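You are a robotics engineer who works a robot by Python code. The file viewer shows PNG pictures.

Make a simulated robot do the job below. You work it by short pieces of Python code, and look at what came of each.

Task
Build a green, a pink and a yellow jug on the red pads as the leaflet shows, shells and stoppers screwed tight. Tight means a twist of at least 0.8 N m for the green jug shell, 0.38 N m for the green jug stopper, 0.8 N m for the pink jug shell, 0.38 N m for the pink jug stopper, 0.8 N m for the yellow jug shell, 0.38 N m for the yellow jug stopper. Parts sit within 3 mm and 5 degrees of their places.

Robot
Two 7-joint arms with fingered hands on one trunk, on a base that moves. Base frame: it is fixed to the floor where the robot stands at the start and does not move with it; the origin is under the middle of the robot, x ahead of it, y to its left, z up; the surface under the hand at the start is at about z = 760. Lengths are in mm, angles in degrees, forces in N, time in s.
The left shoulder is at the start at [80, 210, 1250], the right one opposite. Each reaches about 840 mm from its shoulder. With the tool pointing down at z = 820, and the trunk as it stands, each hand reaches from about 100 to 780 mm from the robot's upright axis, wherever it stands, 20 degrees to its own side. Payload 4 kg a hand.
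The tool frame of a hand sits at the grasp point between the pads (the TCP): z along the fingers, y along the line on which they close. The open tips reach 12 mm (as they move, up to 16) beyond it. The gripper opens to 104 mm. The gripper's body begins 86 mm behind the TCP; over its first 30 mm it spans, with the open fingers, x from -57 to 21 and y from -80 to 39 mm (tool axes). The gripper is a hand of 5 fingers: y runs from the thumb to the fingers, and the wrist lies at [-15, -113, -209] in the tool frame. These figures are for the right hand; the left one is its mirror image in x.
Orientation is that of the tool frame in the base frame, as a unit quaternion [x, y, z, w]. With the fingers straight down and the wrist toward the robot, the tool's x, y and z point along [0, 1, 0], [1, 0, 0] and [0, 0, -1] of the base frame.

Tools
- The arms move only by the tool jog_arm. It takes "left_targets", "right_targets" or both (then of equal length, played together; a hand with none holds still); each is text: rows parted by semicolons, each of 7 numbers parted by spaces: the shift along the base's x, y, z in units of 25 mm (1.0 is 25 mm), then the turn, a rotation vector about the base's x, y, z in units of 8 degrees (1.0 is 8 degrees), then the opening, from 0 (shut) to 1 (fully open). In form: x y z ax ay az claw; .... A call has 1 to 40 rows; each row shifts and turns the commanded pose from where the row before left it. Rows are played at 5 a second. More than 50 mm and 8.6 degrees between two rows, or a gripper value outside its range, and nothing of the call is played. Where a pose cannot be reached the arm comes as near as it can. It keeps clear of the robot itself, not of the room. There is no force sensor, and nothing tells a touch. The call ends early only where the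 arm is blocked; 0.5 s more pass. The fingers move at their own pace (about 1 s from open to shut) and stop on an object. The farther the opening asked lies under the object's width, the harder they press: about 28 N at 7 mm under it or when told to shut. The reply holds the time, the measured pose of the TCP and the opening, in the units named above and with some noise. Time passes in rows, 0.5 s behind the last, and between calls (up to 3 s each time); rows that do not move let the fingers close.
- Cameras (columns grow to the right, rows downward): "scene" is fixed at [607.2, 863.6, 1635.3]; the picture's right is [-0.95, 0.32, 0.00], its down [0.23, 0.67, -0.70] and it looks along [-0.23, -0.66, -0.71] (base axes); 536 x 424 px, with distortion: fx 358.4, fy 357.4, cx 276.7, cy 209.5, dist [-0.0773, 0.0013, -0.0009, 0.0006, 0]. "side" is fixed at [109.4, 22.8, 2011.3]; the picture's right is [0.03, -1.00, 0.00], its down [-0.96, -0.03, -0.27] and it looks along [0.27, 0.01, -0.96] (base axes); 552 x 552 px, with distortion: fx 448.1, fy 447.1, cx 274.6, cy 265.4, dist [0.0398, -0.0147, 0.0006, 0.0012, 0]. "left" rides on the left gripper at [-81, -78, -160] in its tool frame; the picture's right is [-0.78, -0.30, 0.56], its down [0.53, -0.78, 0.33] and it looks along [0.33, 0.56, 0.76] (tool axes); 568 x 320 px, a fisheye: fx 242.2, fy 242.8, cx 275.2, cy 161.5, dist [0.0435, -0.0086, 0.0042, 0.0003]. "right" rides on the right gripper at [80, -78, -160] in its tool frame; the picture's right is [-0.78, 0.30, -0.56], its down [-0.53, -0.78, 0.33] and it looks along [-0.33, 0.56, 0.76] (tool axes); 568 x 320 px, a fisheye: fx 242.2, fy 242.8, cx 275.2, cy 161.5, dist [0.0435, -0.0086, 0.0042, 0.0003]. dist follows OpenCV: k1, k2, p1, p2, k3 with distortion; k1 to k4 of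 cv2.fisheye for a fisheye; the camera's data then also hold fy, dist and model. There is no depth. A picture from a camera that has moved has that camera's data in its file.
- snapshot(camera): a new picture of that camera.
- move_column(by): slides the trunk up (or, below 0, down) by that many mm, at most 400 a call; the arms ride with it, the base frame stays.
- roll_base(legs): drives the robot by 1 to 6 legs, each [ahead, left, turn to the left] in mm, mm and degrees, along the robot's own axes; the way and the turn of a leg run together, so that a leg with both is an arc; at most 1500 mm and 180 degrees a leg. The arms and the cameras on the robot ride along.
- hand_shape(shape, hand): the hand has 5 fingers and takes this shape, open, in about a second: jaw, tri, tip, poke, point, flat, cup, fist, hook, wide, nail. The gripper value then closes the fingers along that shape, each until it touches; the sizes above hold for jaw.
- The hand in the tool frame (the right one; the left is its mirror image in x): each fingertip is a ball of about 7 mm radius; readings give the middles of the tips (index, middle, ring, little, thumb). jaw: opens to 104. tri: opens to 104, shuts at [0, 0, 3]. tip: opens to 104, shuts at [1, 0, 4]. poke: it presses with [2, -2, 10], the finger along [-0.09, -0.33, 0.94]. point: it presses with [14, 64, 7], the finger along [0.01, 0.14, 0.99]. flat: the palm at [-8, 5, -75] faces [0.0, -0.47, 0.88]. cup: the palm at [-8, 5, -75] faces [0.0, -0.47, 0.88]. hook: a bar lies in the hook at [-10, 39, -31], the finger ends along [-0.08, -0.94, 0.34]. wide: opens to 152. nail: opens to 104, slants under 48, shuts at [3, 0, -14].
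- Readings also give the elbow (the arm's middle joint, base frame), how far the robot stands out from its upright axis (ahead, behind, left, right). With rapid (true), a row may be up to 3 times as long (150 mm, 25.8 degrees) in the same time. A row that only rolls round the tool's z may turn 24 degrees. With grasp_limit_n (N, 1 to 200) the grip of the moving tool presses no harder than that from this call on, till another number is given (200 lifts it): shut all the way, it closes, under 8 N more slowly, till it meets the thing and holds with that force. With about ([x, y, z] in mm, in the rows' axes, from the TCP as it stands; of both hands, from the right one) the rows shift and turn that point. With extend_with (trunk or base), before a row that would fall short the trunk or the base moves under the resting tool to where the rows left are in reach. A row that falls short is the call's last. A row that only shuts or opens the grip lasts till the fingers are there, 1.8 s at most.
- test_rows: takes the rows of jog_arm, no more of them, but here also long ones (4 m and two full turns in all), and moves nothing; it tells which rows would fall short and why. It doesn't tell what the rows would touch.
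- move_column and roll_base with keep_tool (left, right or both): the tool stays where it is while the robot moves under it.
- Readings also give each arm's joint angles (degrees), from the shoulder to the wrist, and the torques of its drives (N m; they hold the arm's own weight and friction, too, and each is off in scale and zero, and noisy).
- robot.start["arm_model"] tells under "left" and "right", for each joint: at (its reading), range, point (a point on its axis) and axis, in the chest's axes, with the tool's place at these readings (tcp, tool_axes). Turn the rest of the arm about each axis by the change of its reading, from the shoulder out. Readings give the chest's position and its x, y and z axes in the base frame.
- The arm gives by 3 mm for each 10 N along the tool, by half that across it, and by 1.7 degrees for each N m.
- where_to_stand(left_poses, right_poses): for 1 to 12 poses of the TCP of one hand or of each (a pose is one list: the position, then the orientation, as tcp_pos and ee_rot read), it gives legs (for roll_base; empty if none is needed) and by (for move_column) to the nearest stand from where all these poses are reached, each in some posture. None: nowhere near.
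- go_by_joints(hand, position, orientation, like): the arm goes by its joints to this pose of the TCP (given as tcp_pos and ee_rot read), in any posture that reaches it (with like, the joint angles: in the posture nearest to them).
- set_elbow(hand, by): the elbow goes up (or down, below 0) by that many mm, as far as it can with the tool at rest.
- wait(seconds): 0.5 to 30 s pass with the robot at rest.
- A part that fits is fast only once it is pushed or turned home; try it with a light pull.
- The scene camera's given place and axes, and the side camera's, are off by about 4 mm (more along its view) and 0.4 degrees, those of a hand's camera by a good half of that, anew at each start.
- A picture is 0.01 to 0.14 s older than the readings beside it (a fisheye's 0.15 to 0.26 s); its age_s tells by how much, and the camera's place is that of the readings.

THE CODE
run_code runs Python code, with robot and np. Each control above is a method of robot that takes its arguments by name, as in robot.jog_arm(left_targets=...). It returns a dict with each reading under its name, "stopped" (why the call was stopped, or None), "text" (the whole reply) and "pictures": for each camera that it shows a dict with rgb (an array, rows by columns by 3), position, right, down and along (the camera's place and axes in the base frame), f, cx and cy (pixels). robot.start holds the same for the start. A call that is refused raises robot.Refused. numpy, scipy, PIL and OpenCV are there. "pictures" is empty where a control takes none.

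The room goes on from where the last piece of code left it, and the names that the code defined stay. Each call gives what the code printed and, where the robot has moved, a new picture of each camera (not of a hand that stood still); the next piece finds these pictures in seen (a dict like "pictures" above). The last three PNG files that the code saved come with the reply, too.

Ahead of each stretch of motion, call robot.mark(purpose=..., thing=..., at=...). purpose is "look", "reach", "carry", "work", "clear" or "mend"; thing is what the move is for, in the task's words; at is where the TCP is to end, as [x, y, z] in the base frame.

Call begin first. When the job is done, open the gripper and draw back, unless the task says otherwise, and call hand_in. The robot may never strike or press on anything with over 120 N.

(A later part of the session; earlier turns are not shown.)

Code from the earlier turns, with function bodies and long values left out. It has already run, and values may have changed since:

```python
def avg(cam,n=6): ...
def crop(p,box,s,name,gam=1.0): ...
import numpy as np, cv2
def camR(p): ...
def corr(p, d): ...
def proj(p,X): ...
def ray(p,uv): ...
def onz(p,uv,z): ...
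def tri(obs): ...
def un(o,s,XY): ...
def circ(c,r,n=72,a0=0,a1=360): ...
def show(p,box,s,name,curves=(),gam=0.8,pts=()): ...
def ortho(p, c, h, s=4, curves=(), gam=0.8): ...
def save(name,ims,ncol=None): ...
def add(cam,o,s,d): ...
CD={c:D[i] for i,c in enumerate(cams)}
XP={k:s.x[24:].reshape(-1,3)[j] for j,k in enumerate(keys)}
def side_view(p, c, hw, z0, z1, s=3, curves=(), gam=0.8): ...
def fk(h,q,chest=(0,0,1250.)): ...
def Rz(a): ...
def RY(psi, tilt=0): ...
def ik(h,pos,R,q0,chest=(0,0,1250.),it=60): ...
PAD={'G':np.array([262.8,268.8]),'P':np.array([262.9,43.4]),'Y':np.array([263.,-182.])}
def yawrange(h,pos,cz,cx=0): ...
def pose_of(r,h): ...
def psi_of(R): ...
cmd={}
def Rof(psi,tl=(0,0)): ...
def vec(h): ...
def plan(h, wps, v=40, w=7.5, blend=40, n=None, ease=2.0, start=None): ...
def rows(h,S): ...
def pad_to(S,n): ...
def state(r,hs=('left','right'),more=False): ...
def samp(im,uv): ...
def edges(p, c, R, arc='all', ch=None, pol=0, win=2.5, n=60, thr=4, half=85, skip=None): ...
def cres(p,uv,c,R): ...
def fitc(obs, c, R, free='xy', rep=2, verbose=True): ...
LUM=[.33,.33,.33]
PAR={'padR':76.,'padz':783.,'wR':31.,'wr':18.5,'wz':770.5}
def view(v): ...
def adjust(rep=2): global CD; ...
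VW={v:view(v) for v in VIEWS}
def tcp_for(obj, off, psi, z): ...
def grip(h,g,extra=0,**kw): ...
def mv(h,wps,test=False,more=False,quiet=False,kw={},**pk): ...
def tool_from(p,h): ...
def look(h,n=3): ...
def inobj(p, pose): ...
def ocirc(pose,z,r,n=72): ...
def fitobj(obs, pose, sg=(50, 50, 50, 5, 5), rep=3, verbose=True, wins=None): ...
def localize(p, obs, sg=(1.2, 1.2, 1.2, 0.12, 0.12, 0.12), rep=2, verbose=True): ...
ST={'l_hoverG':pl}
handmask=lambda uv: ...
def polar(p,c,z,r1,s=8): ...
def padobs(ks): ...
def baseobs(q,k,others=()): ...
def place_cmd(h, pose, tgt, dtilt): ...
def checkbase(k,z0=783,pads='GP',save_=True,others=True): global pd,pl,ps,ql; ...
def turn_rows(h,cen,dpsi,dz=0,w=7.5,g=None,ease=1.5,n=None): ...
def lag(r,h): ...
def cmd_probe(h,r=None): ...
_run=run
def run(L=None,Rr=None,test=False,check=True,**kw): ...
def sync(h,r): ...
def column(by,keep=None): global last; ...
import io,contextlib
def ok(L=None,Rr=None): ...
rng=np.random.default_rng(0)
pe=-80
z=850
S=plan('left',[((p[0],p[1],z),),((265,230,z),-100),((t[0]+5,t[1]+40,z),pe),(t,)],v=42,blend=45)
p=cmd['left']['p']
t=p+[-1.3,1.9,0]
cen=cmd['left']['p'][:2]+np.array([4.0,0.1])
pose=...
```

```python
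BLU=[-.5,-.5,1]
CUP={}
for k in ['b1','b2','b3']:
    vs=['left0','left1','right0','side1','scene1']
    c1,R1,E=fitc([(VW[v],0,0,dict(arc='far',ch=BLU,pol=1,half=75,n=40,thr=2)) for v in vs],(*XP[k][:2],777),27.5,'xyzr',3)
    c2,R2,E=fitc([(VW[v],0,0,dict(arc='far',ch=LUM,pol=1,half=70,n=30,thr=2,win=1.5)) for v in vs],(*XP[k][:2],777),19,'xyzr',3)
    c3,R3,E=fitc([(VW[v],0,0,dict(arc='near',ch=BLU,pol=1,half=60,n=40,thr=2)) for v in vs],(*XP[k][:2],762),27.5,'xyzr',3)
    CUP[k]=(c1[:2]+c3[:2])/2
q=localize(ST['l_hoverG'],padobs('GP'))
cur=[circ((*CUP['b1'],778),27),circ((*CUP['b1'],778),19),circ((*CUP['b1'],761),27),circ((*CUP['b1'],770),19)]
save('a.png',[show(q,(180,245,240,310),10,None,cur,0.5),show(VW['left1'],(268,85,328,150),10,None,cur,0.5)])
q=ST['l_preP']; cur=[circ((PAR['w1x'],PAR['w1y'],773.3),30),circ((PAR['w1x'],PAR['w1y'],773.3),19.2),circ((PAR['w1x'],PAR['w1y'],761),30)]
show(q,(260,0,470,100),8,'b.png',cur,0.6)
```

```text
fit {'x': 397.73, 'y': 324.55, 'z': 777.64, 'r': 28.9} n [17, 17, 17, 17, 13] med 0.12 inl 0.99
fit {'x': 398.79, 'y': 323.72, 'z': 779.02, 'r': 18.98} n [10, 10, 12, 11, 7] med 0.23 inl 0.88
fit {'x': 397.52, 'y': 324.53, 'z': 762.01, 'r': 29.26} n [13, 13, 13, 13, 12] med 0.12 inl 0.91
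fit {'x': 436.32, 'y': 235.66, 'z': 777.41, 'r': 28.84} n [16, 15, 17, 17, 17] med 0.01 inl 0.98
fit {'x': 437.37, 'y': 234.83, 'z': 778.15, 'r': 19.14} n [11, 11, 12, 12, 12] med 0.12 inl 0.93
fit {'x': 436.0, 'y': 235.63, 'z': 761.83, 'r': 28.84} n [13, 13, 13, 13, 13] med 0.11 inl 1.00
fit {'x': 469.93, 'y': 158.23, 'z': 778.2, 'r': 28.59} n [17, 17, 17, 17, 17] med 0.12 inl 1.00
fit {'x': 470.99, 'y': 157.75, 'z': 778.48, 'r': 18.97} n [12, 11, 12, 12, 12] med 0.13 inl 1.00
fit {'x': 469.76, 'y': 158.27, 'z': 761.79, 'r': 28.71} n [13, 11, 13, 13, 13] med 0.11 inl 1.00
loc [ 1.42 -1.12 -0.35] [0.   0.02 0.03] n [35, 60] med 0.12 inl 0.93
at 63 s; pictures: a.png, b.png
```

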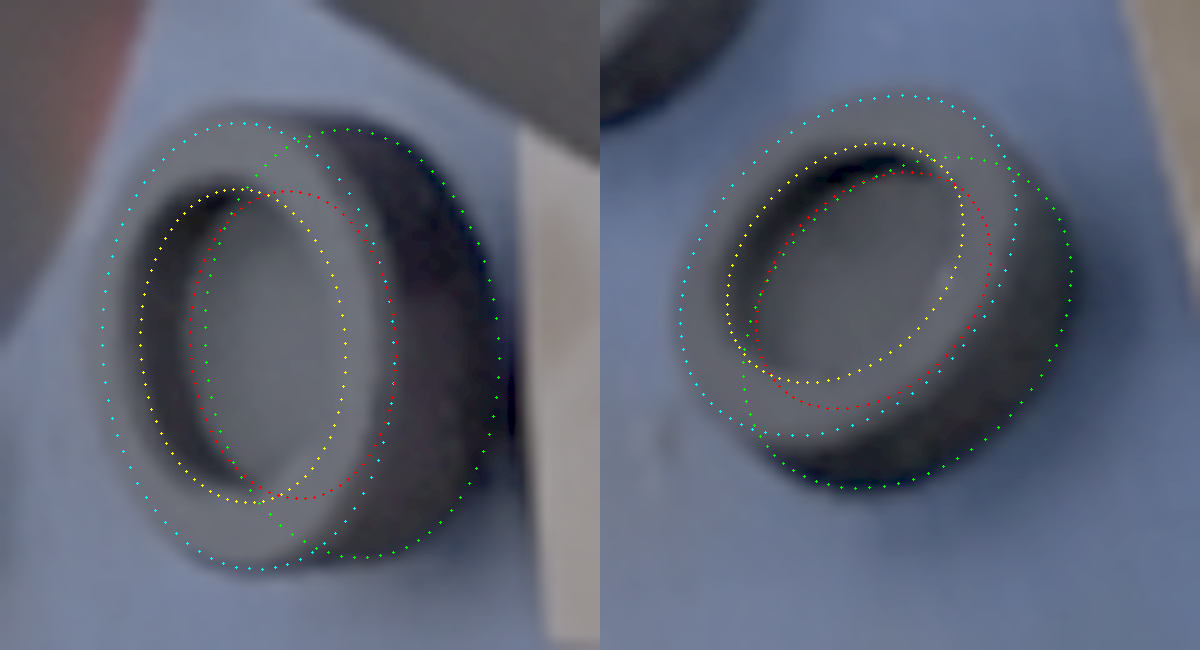

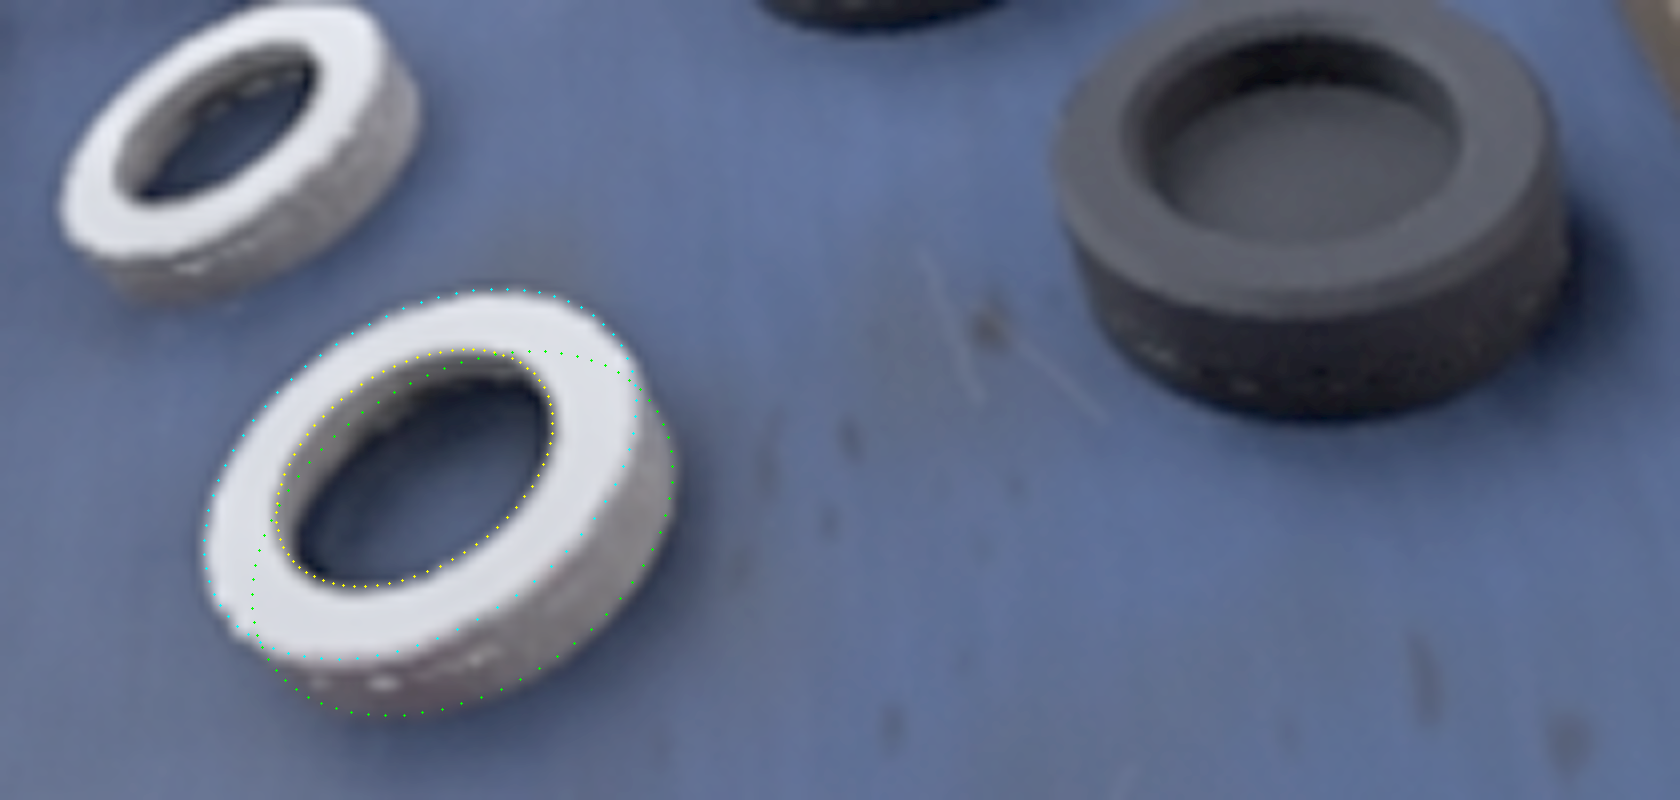

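```python
p=cmd['left']['p'].copy()
robot.mark(purpose="clear",thing="yellow jug base",at=[float(p[0]),float(p[1]),850])
s=vec('left'); s[4]=0.95; s[2]+=2; s[3]+=3
r=run(np.array([s,s,s]),quiet=True)
t=tcp_for(CUP['b1'],(1.5,0),-65,815)
robot.mark(purpose="reach",thing="black cup for the green jug",at=[float(t[0]),float(t[1]),768])
S=plan('left',[((p[0],p[1],855),-113,0.95),((t[0]-10,t[1]-40,855),-65,0.75),(t,-65,0.68)],v=42)
r=run(S,more=True)
r=robot.hand_shape(shape='tri',hand='left'); last=r; cmd['left']['g']=1.0; state(r,['left'],True)
```

```text
["left joints allow a turn about the tool's z of: [130.0, -210.0]"]
["left joints allow a turn about the tool's z of: [130.0, -30.0]"]
left t 68.9 pos [398.1 322.6 815.4] cmd [396.26 323.91 815.  ] dpos [ 1.84 -1.31  0.4 ] psi -65.0 drot [0.22 0.05 0.18] w 103.2 elb [85.8, 487.8, 1136.8]
   tips [[-6.0, 57.7, 3.6], [11.1, 58.6, 4.2], [26.8, 59.7, -0.6], [43.1, 57.7, -18.7], [0.3, -59.1, 2.1]] 
   q [84.8, 66.2, -112.4, 83.4, 106.5, -51.7, -77.6] tq [-0.79, 10.99, 5.26, 2.32, 0.59, 0.27, 0.01] chest [3.0, 0.6, 1250.8]
left t 69.8 pos [398.1 322.8 815.4] cmd [396.26 323.91 815.  ] dpos [ 1.84 -1.11  0.4 ] psi -65.0 drot [0.22 0.05 0.29] w 103.1 elb [85.8, 487.8, 1136.8]
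   tips [[-7.7, 56.4, 3.7], [8.8, 59.2, 3.0], [26.9, -6.9, -51.1], [37.4, -8.6, -55.8], [0.3, -59.1, 2.1]] 
   q [84.8, 66.2, -112.4, 83.4, 106.5, -51.7, -77.6] tq [-0.58, 10.35, 4.99, 2.57, 0.59, 0.26, -0.01] chest [3.0, 0.6, 1250.8]
at 70 s; pictures: scene, left, side
```

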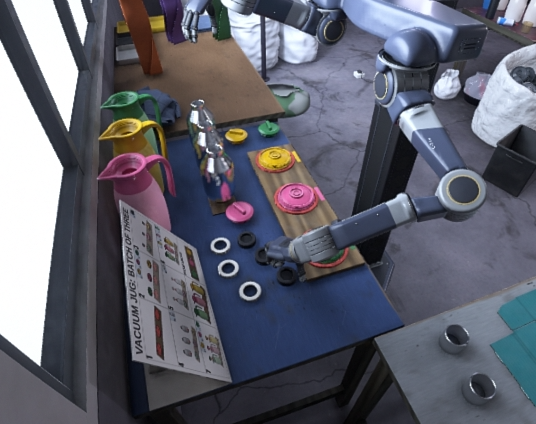

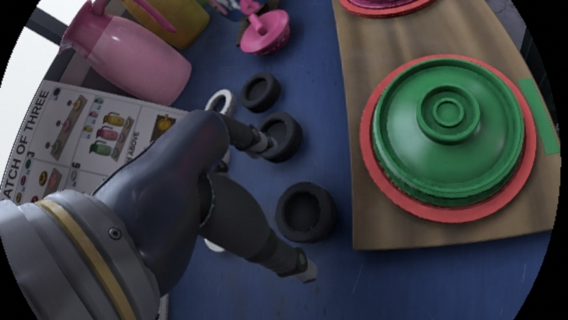

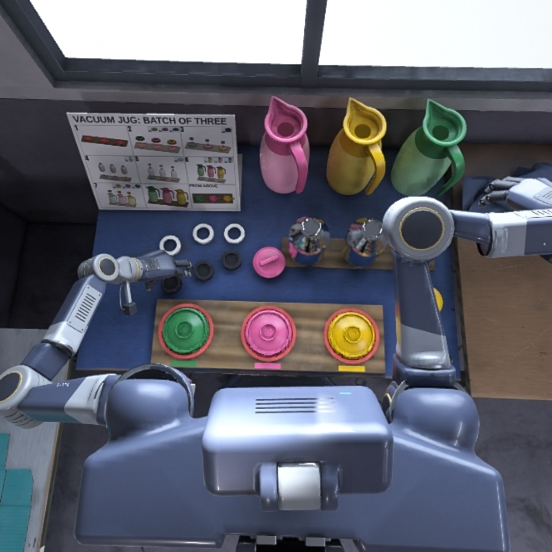

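```python
pl=look('left',4); ps=corr(avg('scene',6),CD['scene']); pd=corr(avg('side',6),CD['side']); ST['l_hb1']=pl; ST['scene2']=ps; ST['side2']=pd
def cupobs_static(ks): return [o for k in ks for o in [((*CUP[k],777.7),28.8,dict(arc='far',ch=BLU,pol=1,half=75,n=40,thr=2)),((*CUP[k],761.9),28.9,dict(arc='near',ch=BLU,pol=1,half=60,n=40,thr=2))]]
ql=localize(pl,padobs('G')+cupobs_static(['b1','b3'])); tcp=tool_from(corr(ql,-CD['left']),'left')[0]; print(tcp,tcp-cmd['left']['p'])
BOSS={}
for k in 'GPY':
    vs=[ps,pd]+([ql] if k=='G' else [])
    c,R,E=fitc([(v,0,0,dict(arc='far',ch=LUM,pol=1,half=80,win=1.5)) for v in vs],(*PAD[k],812),20,'xyz',3); BOSS[k]=c; print(c[:2]-PAD[k])
cur=[circ((*PAD['G'],811),20),circ((*PAD['G'],811),24),circ((*PAD['G'],804),24),circ((*PAD['G'],786),75)]
show(ql,(360,45,545,225),7,'a.png',cur,0.7)
```

```text
loc [-0.1   0.57 -0.52] [-0.06  0.01 -0.07] n [60, 17, 13, 16, 14] med 0.14 inl 0.96
[397.44 323.03 814.99] [ 1.18 -0.87 -0.01]
fit {'x': 262.34, 'y': 268.85, 'z': 811.85, 'r': 20.0} n [16, 27, 27] med 0.14 inl 0.91
[ 0.11 -0.42]
fit {'x': 262.82, 'y': 43.98, 'z': 811.06, 'r': 20.0} n [27, 26] med 0.12 inl 1.00
[0.71 0.02]
fit {'x': 263.7, 'y': -181.5, 'z': 811.16, 'r': 20.0} n [27, 27] med 0.12 inl 0.96
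[ 1.47 -0.21]
at 70 s; pictures: a.png
```

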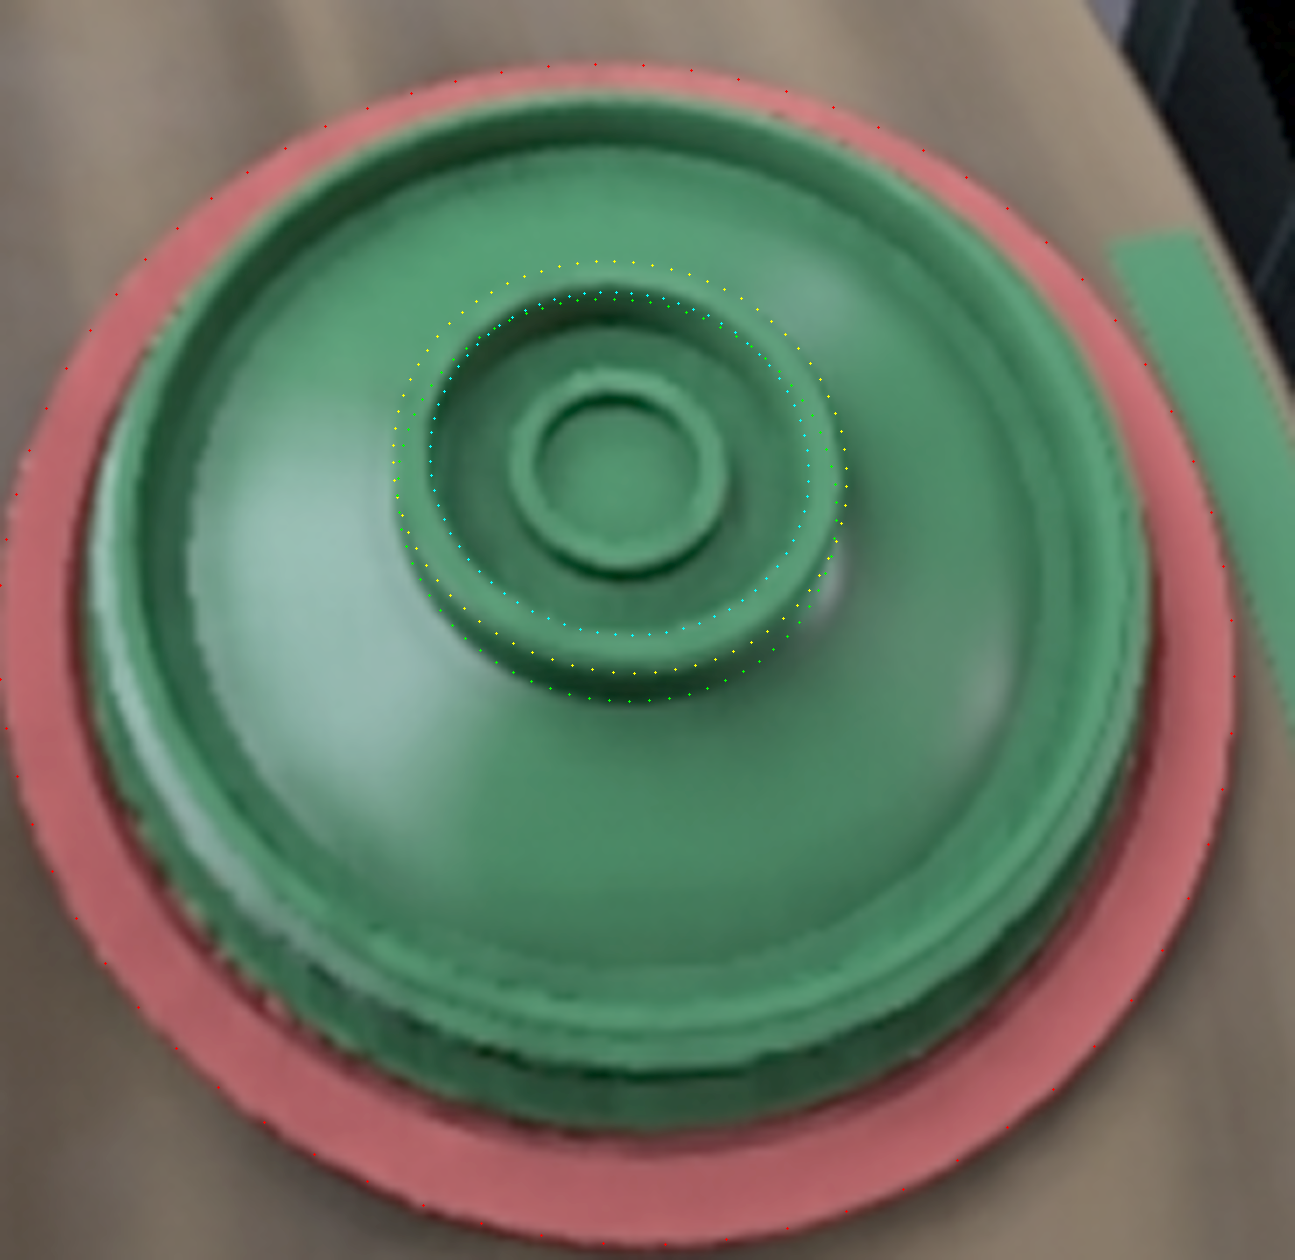

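```python
cmd['left']['p']=cmd['left']['p']+[0.8,-0.9,0]
t=tcp_for(CUP['b1'],(0.3,0),-65,768.5)
S=plan('left',[((t[0],t[1],800),None,0.76),(t,None,0.74)],v=14,blend=10,ease=1.5)
r=run(S,more=True)
ST['l_precup']=look('left')
r=grip('left',0.3,more=True)
ST['l_gripcup']=look('left')
save('a.png',[show(ST[k],(200,110,360,280),5,None,[circ((*CUP['b1'],778),28.5),circ((*CUP['b1'],761),28.5)],0.5) for k in ['l_precup','l_gripcup']])
```

```text
["left joints allow a turn about the tool's z of: [130.0, -30.0]"]
left t 71.3 pos [396.9 322.  772.3] cmd [397.35 324.41 768.5 ] dpos [-0.45 -2.41  3.8 ] psi -65.0 drot [ 0.14 -0.09  0.29] w 74.1 elb [90.1, 476.2, 1108.5]
   tips [[-7.7, 42.6, 3.4], [9.4, 43.3, 4.3], [25.2, -7.5, -55.3], [36.6, -8.7, -62.1], [0.7, -42.1, 3.5]] 
   q [83.4, 60.7, -113.7, 76.3, 106.1, -50.0, -83.5] tq [-1.09, 10.02, 2.85, 1.65, -0.01, 0.18, -0.05] chest [2.2, 0.7, 1250.9]
["left joints allow a turn about the tool's z of: [130.0, -30.0]"]
left t 72.2 pos [396.6 322.6 772.1] cmd [397.35 324.41 768.5 ] dpos [-0.75 -1.81  3.6 ] psi -65.0 drot [-0.17 -0.27  0.29] w 50.4 elb [92.1, 475.9, 1111.6]
   tips [[-8.5, 30.6, 4.0], [9.1, 31.8, 3.5], [25.2, -7.5, -55.3], [36.1, -7.5, -62.3], [0.0, -35.1, 2.8]] 
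   q [83.5, 60.6, -113.6, 76.3, 106.2, -50.1, -83.7] tq [-0.72, 10.0, 2.82, 1.19, -0.06, 0.19, -0.08] chest [2.5, 0.9, 1250.8]
at 72 s; pictures: scene, left, side, a.png
```

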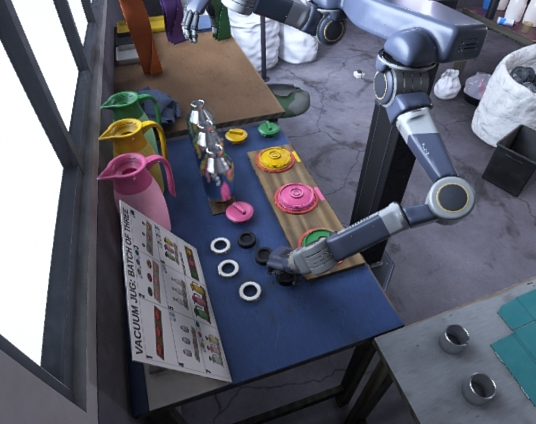

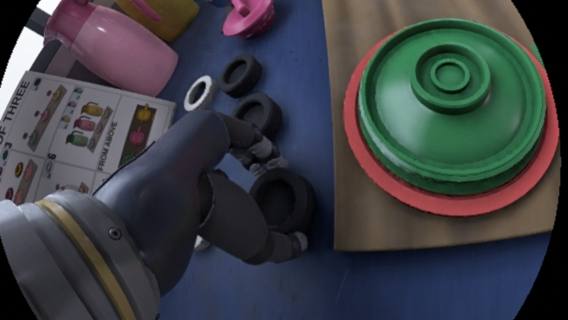

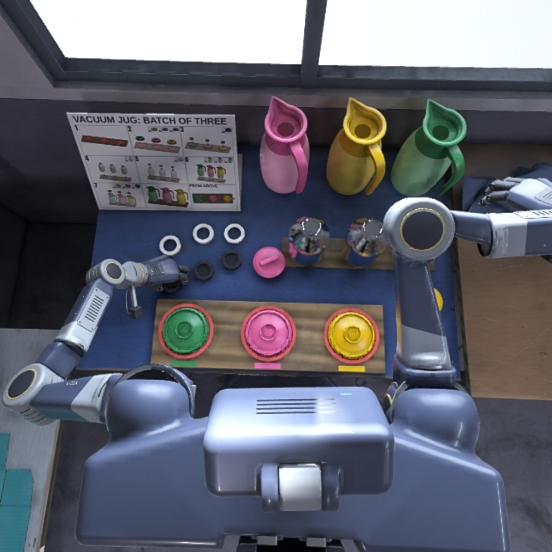

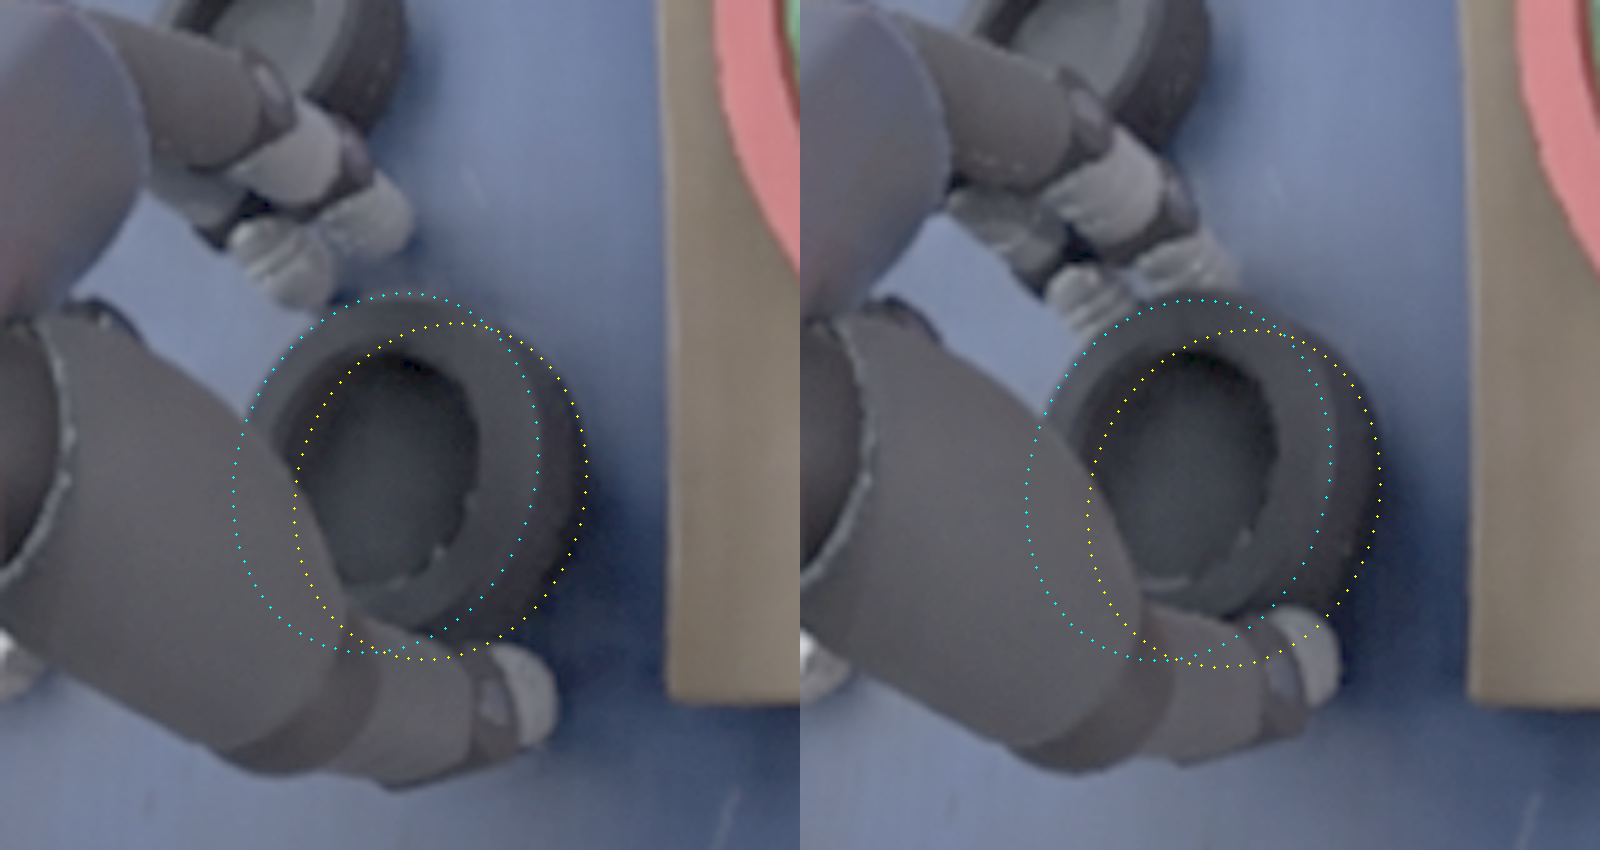

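```python
p=cmd['left']['p'].copy()
t=tcp_for(BOSS['G'],(0.3,-1.5),-65,834)
robot.mark(purpose="carry",thing="black cup for the green jug",at=[float(t[0]),float(t[1]),816])
S=plan('left',[((p[0],p[1],850),),((t[0],t[1],850),),(t,)],v=35,blend=35)
r=run(S,more=True)
def cupobs(q,others=(),bg=None):
    o=[(q,16.7,28.6,dict(arc='far',ch=None,half=100,n=60,thr=4)),(q,0.9,28.6,dict(arc='near',ch=None,half=70,n=60,thr=4)),
       (q,18,19.3,dict(arc='all',ch=LUM,pol=1,n=48,thr=2))]
    for p in others: o+=[(p,0.9,28.8,dict(arc='near',ch=None,half=70,n=30,thr=6))]
    return o
def checkcup(k,z0,pads=None,fig=True):
    global pl,ps,pd,ql
    pl=look('left'); ps=corr(avg('scene',4),CD['scene']); pd=corr(avg('side',4),CD['side'])
    ql=localize(pl,padobs(pads or k)); tcp=tool_from(corr(ql,-CD['left']),'left')[0]; print('tcp',tcp,cmd['left']['p'],'d',tcp-cmd['left']['p'])
    c0=tcp+RY(cmd['left']['psi'])@np.array([0.3,-1.5,0])
    pose,E=fitobj(cupobs(ql,[ps]),(c0[0],c0[1],z0,0,0),sg=(4,4,2,2,2),wins=[3,2.5,1.5,1.5],rep=4); print('rel',pose[:2]-BOSS[k][:2],'below tcp',tcp[2]-pose[2])
    cur=[ocirc(pose,0.9,28.6),ocirc(pose,16.7,28.6),ocirc(pose,18,19.3),circ((*BOSS[k][:2],811),23.7),circ((*PAD[k],786),75)]
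    u=proj(ps,pose[:3])
    if fig: save('a.png',[show(ql,(220,130,370,280),6,None,cur,0.55),show(ps,(u[0]-32,u[1]-32,u[0]+32,u[1]+32),12,None,cur,0.7)])
    return pose
pose=checkcup('G',823)
```

```text
["left joints allow a turn about the tool's z of: [210.0, -20.0]"]
left t 74.4 pos [261.2 266.  834.7] cmd [262.71 267.37 834.  ] dpos [-1.51 -1.37  0.7 ] psi -65.0 drot [0.11 0.02 0.29] w 41.8 elb [-7.0, 493.6, 1201.2]
   tips [[-9.3, 29.6, 4.8], [10.1, 31.5, 4.2], [25.7, -4.8, -64.8], [37.5, -5.0, -71.0], [0.4, -33.4, 2.8]] 
   q [103.8, 77.2, -133.8, 112.4, 99.2, -35.4, -71.6] tq [-0.35, 8.78, 4.02, 3.41, 0.55, 0.23, -0.07] chest [2.3, 0.9, 1249.5]
loc [0.65 1.58 2.29] [-0.06 -0.05  0.02] n [42] med 0.21 inl 1.00
tcp [262.19 266.76 836.97] [262.71 267.37 834.  ] d [-0.51 -0.6   2.97]
pose [262.96 269.59 822.75   0.52   0.31] sd [0.58 0.44 0.82 1.32 1.26] n [9, 14, 10, 10] med 0.25 inl 0.81
rel [0.62 0.74] below tcp 14.220173348770345
at 74 s; pictures: scene, left, side, a.png
```

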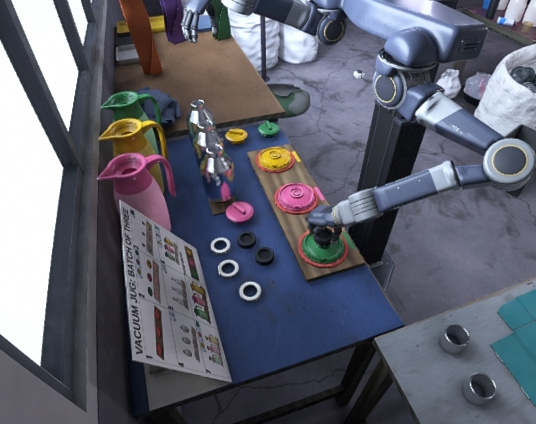

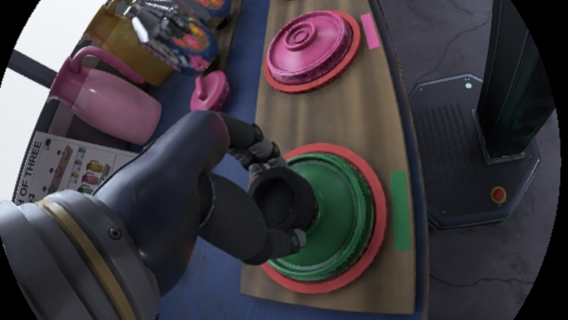

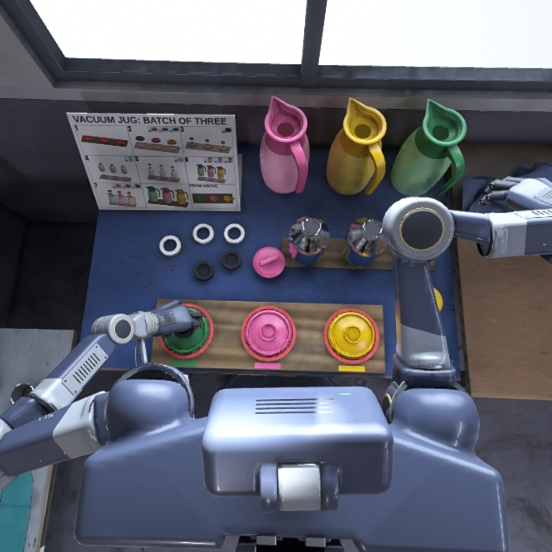

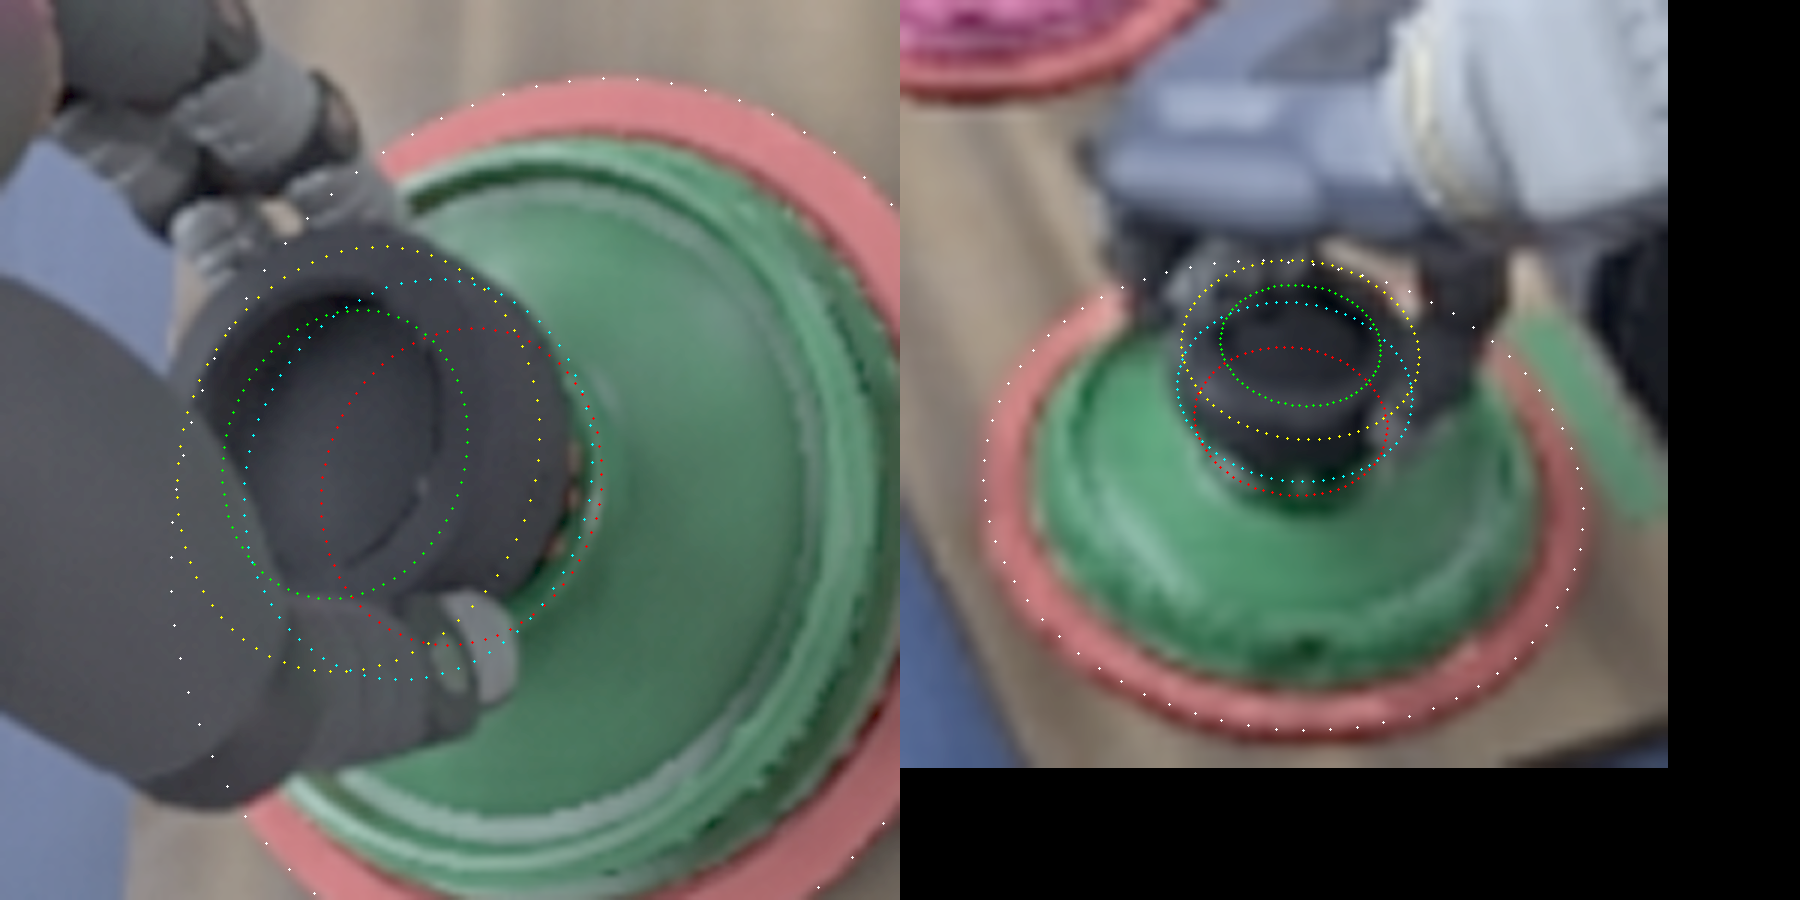

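```python
ql=localize(pl,padobs('GP')); tcp=tool_from(corr(ql,-CD['left']),'left')[0]; print(tcp)
def cupobs(q,others=(),ch=(-1,2,-1)):
    o=[(q,16.7,28.6,dict(arc='far',ch=LUM,pol=1,half=110,n=60,thr=4)),(q,0.9,28.3,dict(arc='near',ch=LUM,pol=1,half=70,n=60,thr=4)),
       (q,18,19.3,dict(arc='all',ch=LUM,pol=1,n=48,thr=1.5))]
    for p in others: o+=[(p,0.9,28.5,dict(arc='near',ch=LUM,pol=1,half=70,n=30,thr=6))]
    return o
g=localize(ST['l_precup'],padobs('G')+cupobs_static(['b2','b3']))
print('ref',CUP['b1']); fitobj(cupobs(g),(*CUP['b1'],761,0,0),sg=(4,4,2,2,2),wins=[3,2.5,1.5,1.5],rep=4)
pose,E=fitobj(cupobs(ql),(263.5,266,824.5,0,0),sg=(4,4,2,2,2),wins=[4,2.5,1.5,1.5],rep=4); print('rel',pose[:2]-BOSS['G'][:2],'below',tcp[2]-pose[2])
cur=[ocirc(pose,0.9,28.3),ocirc(pose,16.7,28.6),ocirc(pose,18,19.3),circ((*BOSS['G'][:2],811),23.7),circ((*PAD['G'],786),75)]
u=proj(ps,pose[:3])
save('a.png',[show(ql,(235,150,335,250),9,None,cur,0.5,pts=np.concatenate(E)),show(ps,(u[0]-32,u[1]-32,u[0]+32,u[1]+32),12,None,cur,0.7)])
```

```text
loc [0.66 1.83 2.72] [0.03 0.   0.08] n [42, 49] med 0.24 inl 0.93
[262.05 266.72 837.37]
loc [ 0.18 -0.1  -0.  ] [-0.03 -0.04 -0.02] n [41, 12, 8, 16, 14] med 0.22 inl 0.87
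ref [397.62 324.54]
pose [397.41 323.41 761.73  -0.45  -0.1 ] sd [0.62 0.45 0.91 1.08 0.72] n [8, 10, 31] med 0.27 inl 0.82
pose [264.27 266.59 826.97  -1.19   0.02] sd [0.65 0.52 1.05 1.01 0.77] n [16, 12, 24] med 0.27 inl 0.79
rel [ 1.92 -2.26] below 10.397769623062572
at 74 s; pictures: a.png
```

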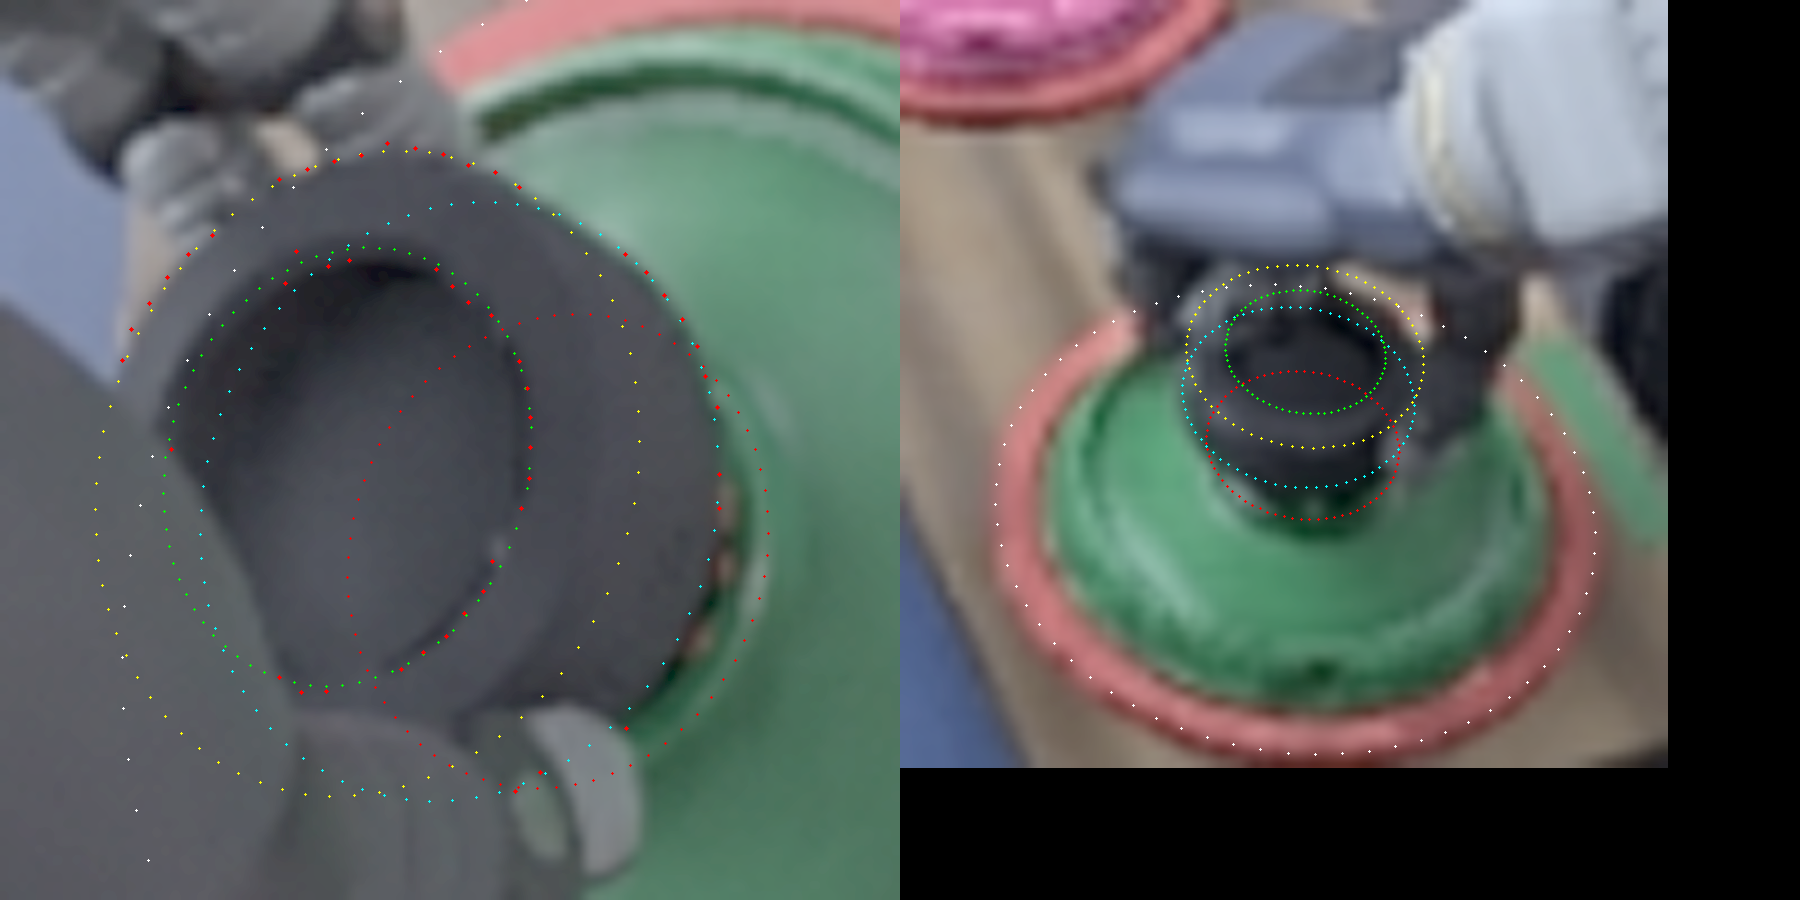

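```python
def checkcup(k,z0,pads=None,fig=True,off=(1.0,0.8)):
    global pl,ps,pd,ql,tcp
    pl=look('left'); ps=corr(avg('scene',4),CD['scene'])
    ql=localize(pl,padobs(pads or k)); tcp=tool_from(corr(ql,-CD['left']),'left')[0]; print('tcp',tcp,cmd['left']['p'],'d',tcp-cmd['left']['p'])
    c0=tcp+RY(cmd['left']['psi'])@np.array([off[0],off[1],0])
    pose,E=fitobj(cupobs(ql),(c0[0],c0[1],tcp[2]-z0,0,0),sg=(4,4,1.5,2,2),wins=[4,3,1.5,1.5],rep=4); print('rel',pose[:2]-BOSS[k][:2],'in tool',RY(cmd['left']['psi']).T@(pose[:3]-tcp))
    cur=[ocirc(pose,0.9,28.3),ocirc(pose,16.7,28.6),ocirc(pose,18,19.3),circ((*BOSS[k][:2],811),23.7),circ((*PAD[k],786),75)]
    u=proj(ps,pose[:3])
    if fig: save('a.png',[show(ql,(225,140,355,270),6,None,cur,0.5),show(ps,(u[0]-32,u[1]-32,u[0]+32,u[1]+32),12,None,cur,0.7)])
    return pose
p=cmd['left']['p']; t=p+[-1.9,2.3,0]
r=mv('left',[((t[0],t[1],824),),((t[0],t[1],812),)],v=4,blend=2,more=True)
pose=checkcup('G',10.5,'GP')
```

```text
["left joints allow a turn about the tool's z of: [210.0, -20.0]"]
left t 76.1 pos [259.7 267.9 815.7] cmd [260.81 269.67 812.  ] dpos [-1.11 -1.77  3.7 ] psi -65.0 drot [0.   0.   0.29] w 42.2 elb [-0.7, 492.0, 1184.8]
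   tips [[-10.4, 28.6, 4.0], [10.1, 31.5, 4.2], [25.7, -4.8, -64.8], [37.5, -5.0, -71.0], [0.0, -34.0, 2.7]] 
   q [103.5, 75.4, -135.4, 109.5, 100.1, -34.5, -74.5] tq [-1.26, 8.1, 2.51, 1.59, -0.06, 0.45, -0.06] chest [1.4, -0.3, 1247.9]
loc [ 0.94  0.81 -0.5 ] [-0.03  0.03  0.01] n [42, 37] med 0.15 inl 0.89
tcp [260.49 269.22 816.08] [260.81 269.67 812.  ] d [-0.32 -0.44  4.08]
pose [262.12 269.28 806.59  -0.65   0.45] sd [0.54 0.48 1.   0.94 0.85] n [13, 17, 27] med 0.28 inl 0.82
rel [-0.23  0.43] in tool [1.5  0.64 9.48]
at 76 s; pictures: scene, left, side, a.png
```

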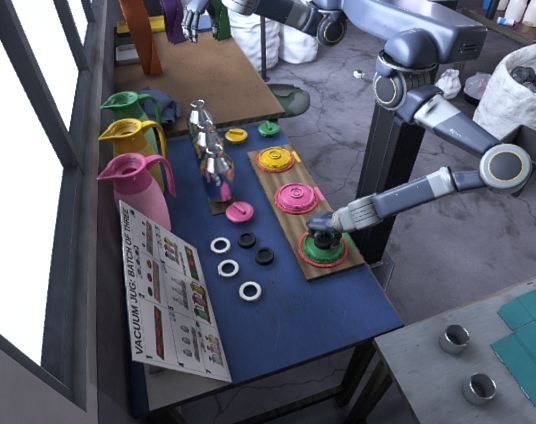

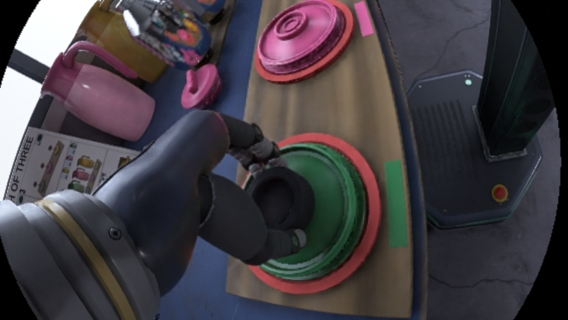

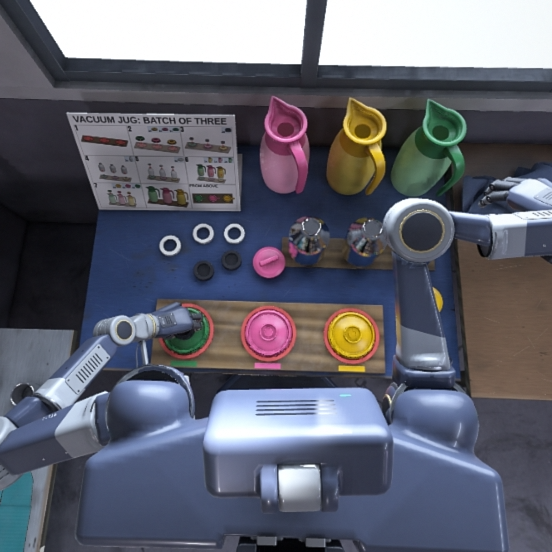

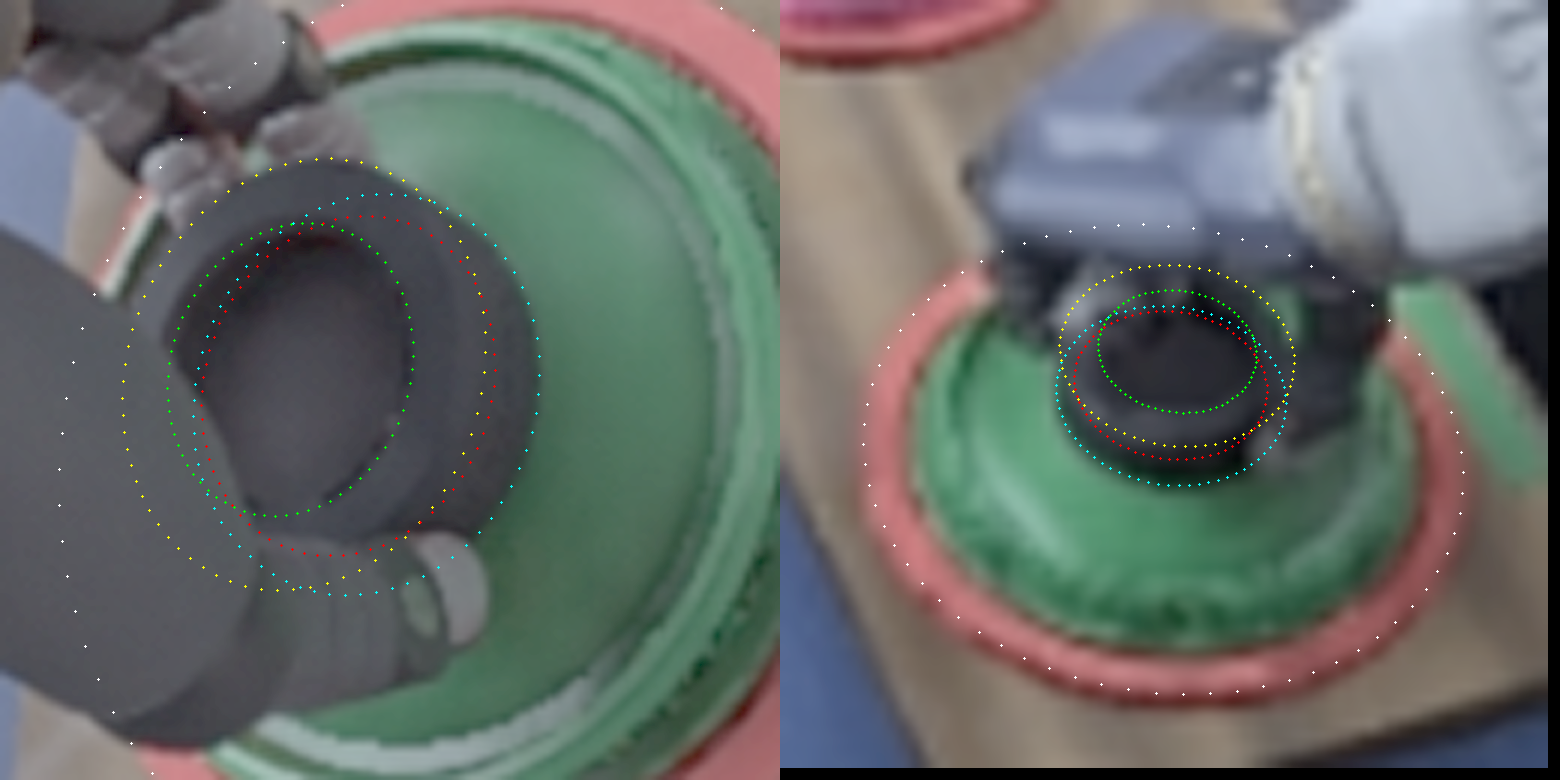

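```python
robot.mark(purpose="work",thing="black cup for the green jug",at=[261,269,815])
p=cmd['left']['p']
r=mv('left',[((p[0],p[1],807),)],v=2.5,more=True)
pose=checkcup('G',9.5,'GP'); ST['l_cuppress']=ql
```

```text
["left joints allow a turn about the tool's z of: [210.0, -20.0]"]
left t 77.2 pos [260.4 268.2 815.6] cmd [260.81 269.67 807.  ] dpos [-0.41 -1.47  8.6 ] psi -65.0 drot [-0.06 -0.25  0.18] w 42.9 elb [-3.7, 493.4, 1184.3]
   tips [[-8.5, 28.7, 4.4], [9.9, 30.3, 2.7], [25.7, -4.8, -64.8], [37.5, -5.0, -71.0], [0.0, -34.0, 2.7]] 
   q [103.6, 75.0, -135.5, 109.2, 100.1, -34.5, -74.8] tq [-1.46, 6.76, 0.41, -1.16, -0.74, 0.57, -0.2] chest [1.2, -0.7, 1247.8]
loc [-0.73  0.11  0.09] [0.04 0.1  0.04] n [44, 38] med 0.19 inl 0.89
tcp [260.7  268.38 814.48] [260.81 269.67 807.  ] d [-0.11 -1.29  7.48]
pose [262.18 269.2  806.26  -0.3    0.98] sd [0.53 0.47 0.99 0.97 0.88] n [12, 20, 22] med 0.22 inl 0.81
rel [-0.17  0.35] in tool [ 1.69 -0.12  8.22]
at 77 s; pictures: scene, side, a.png
```

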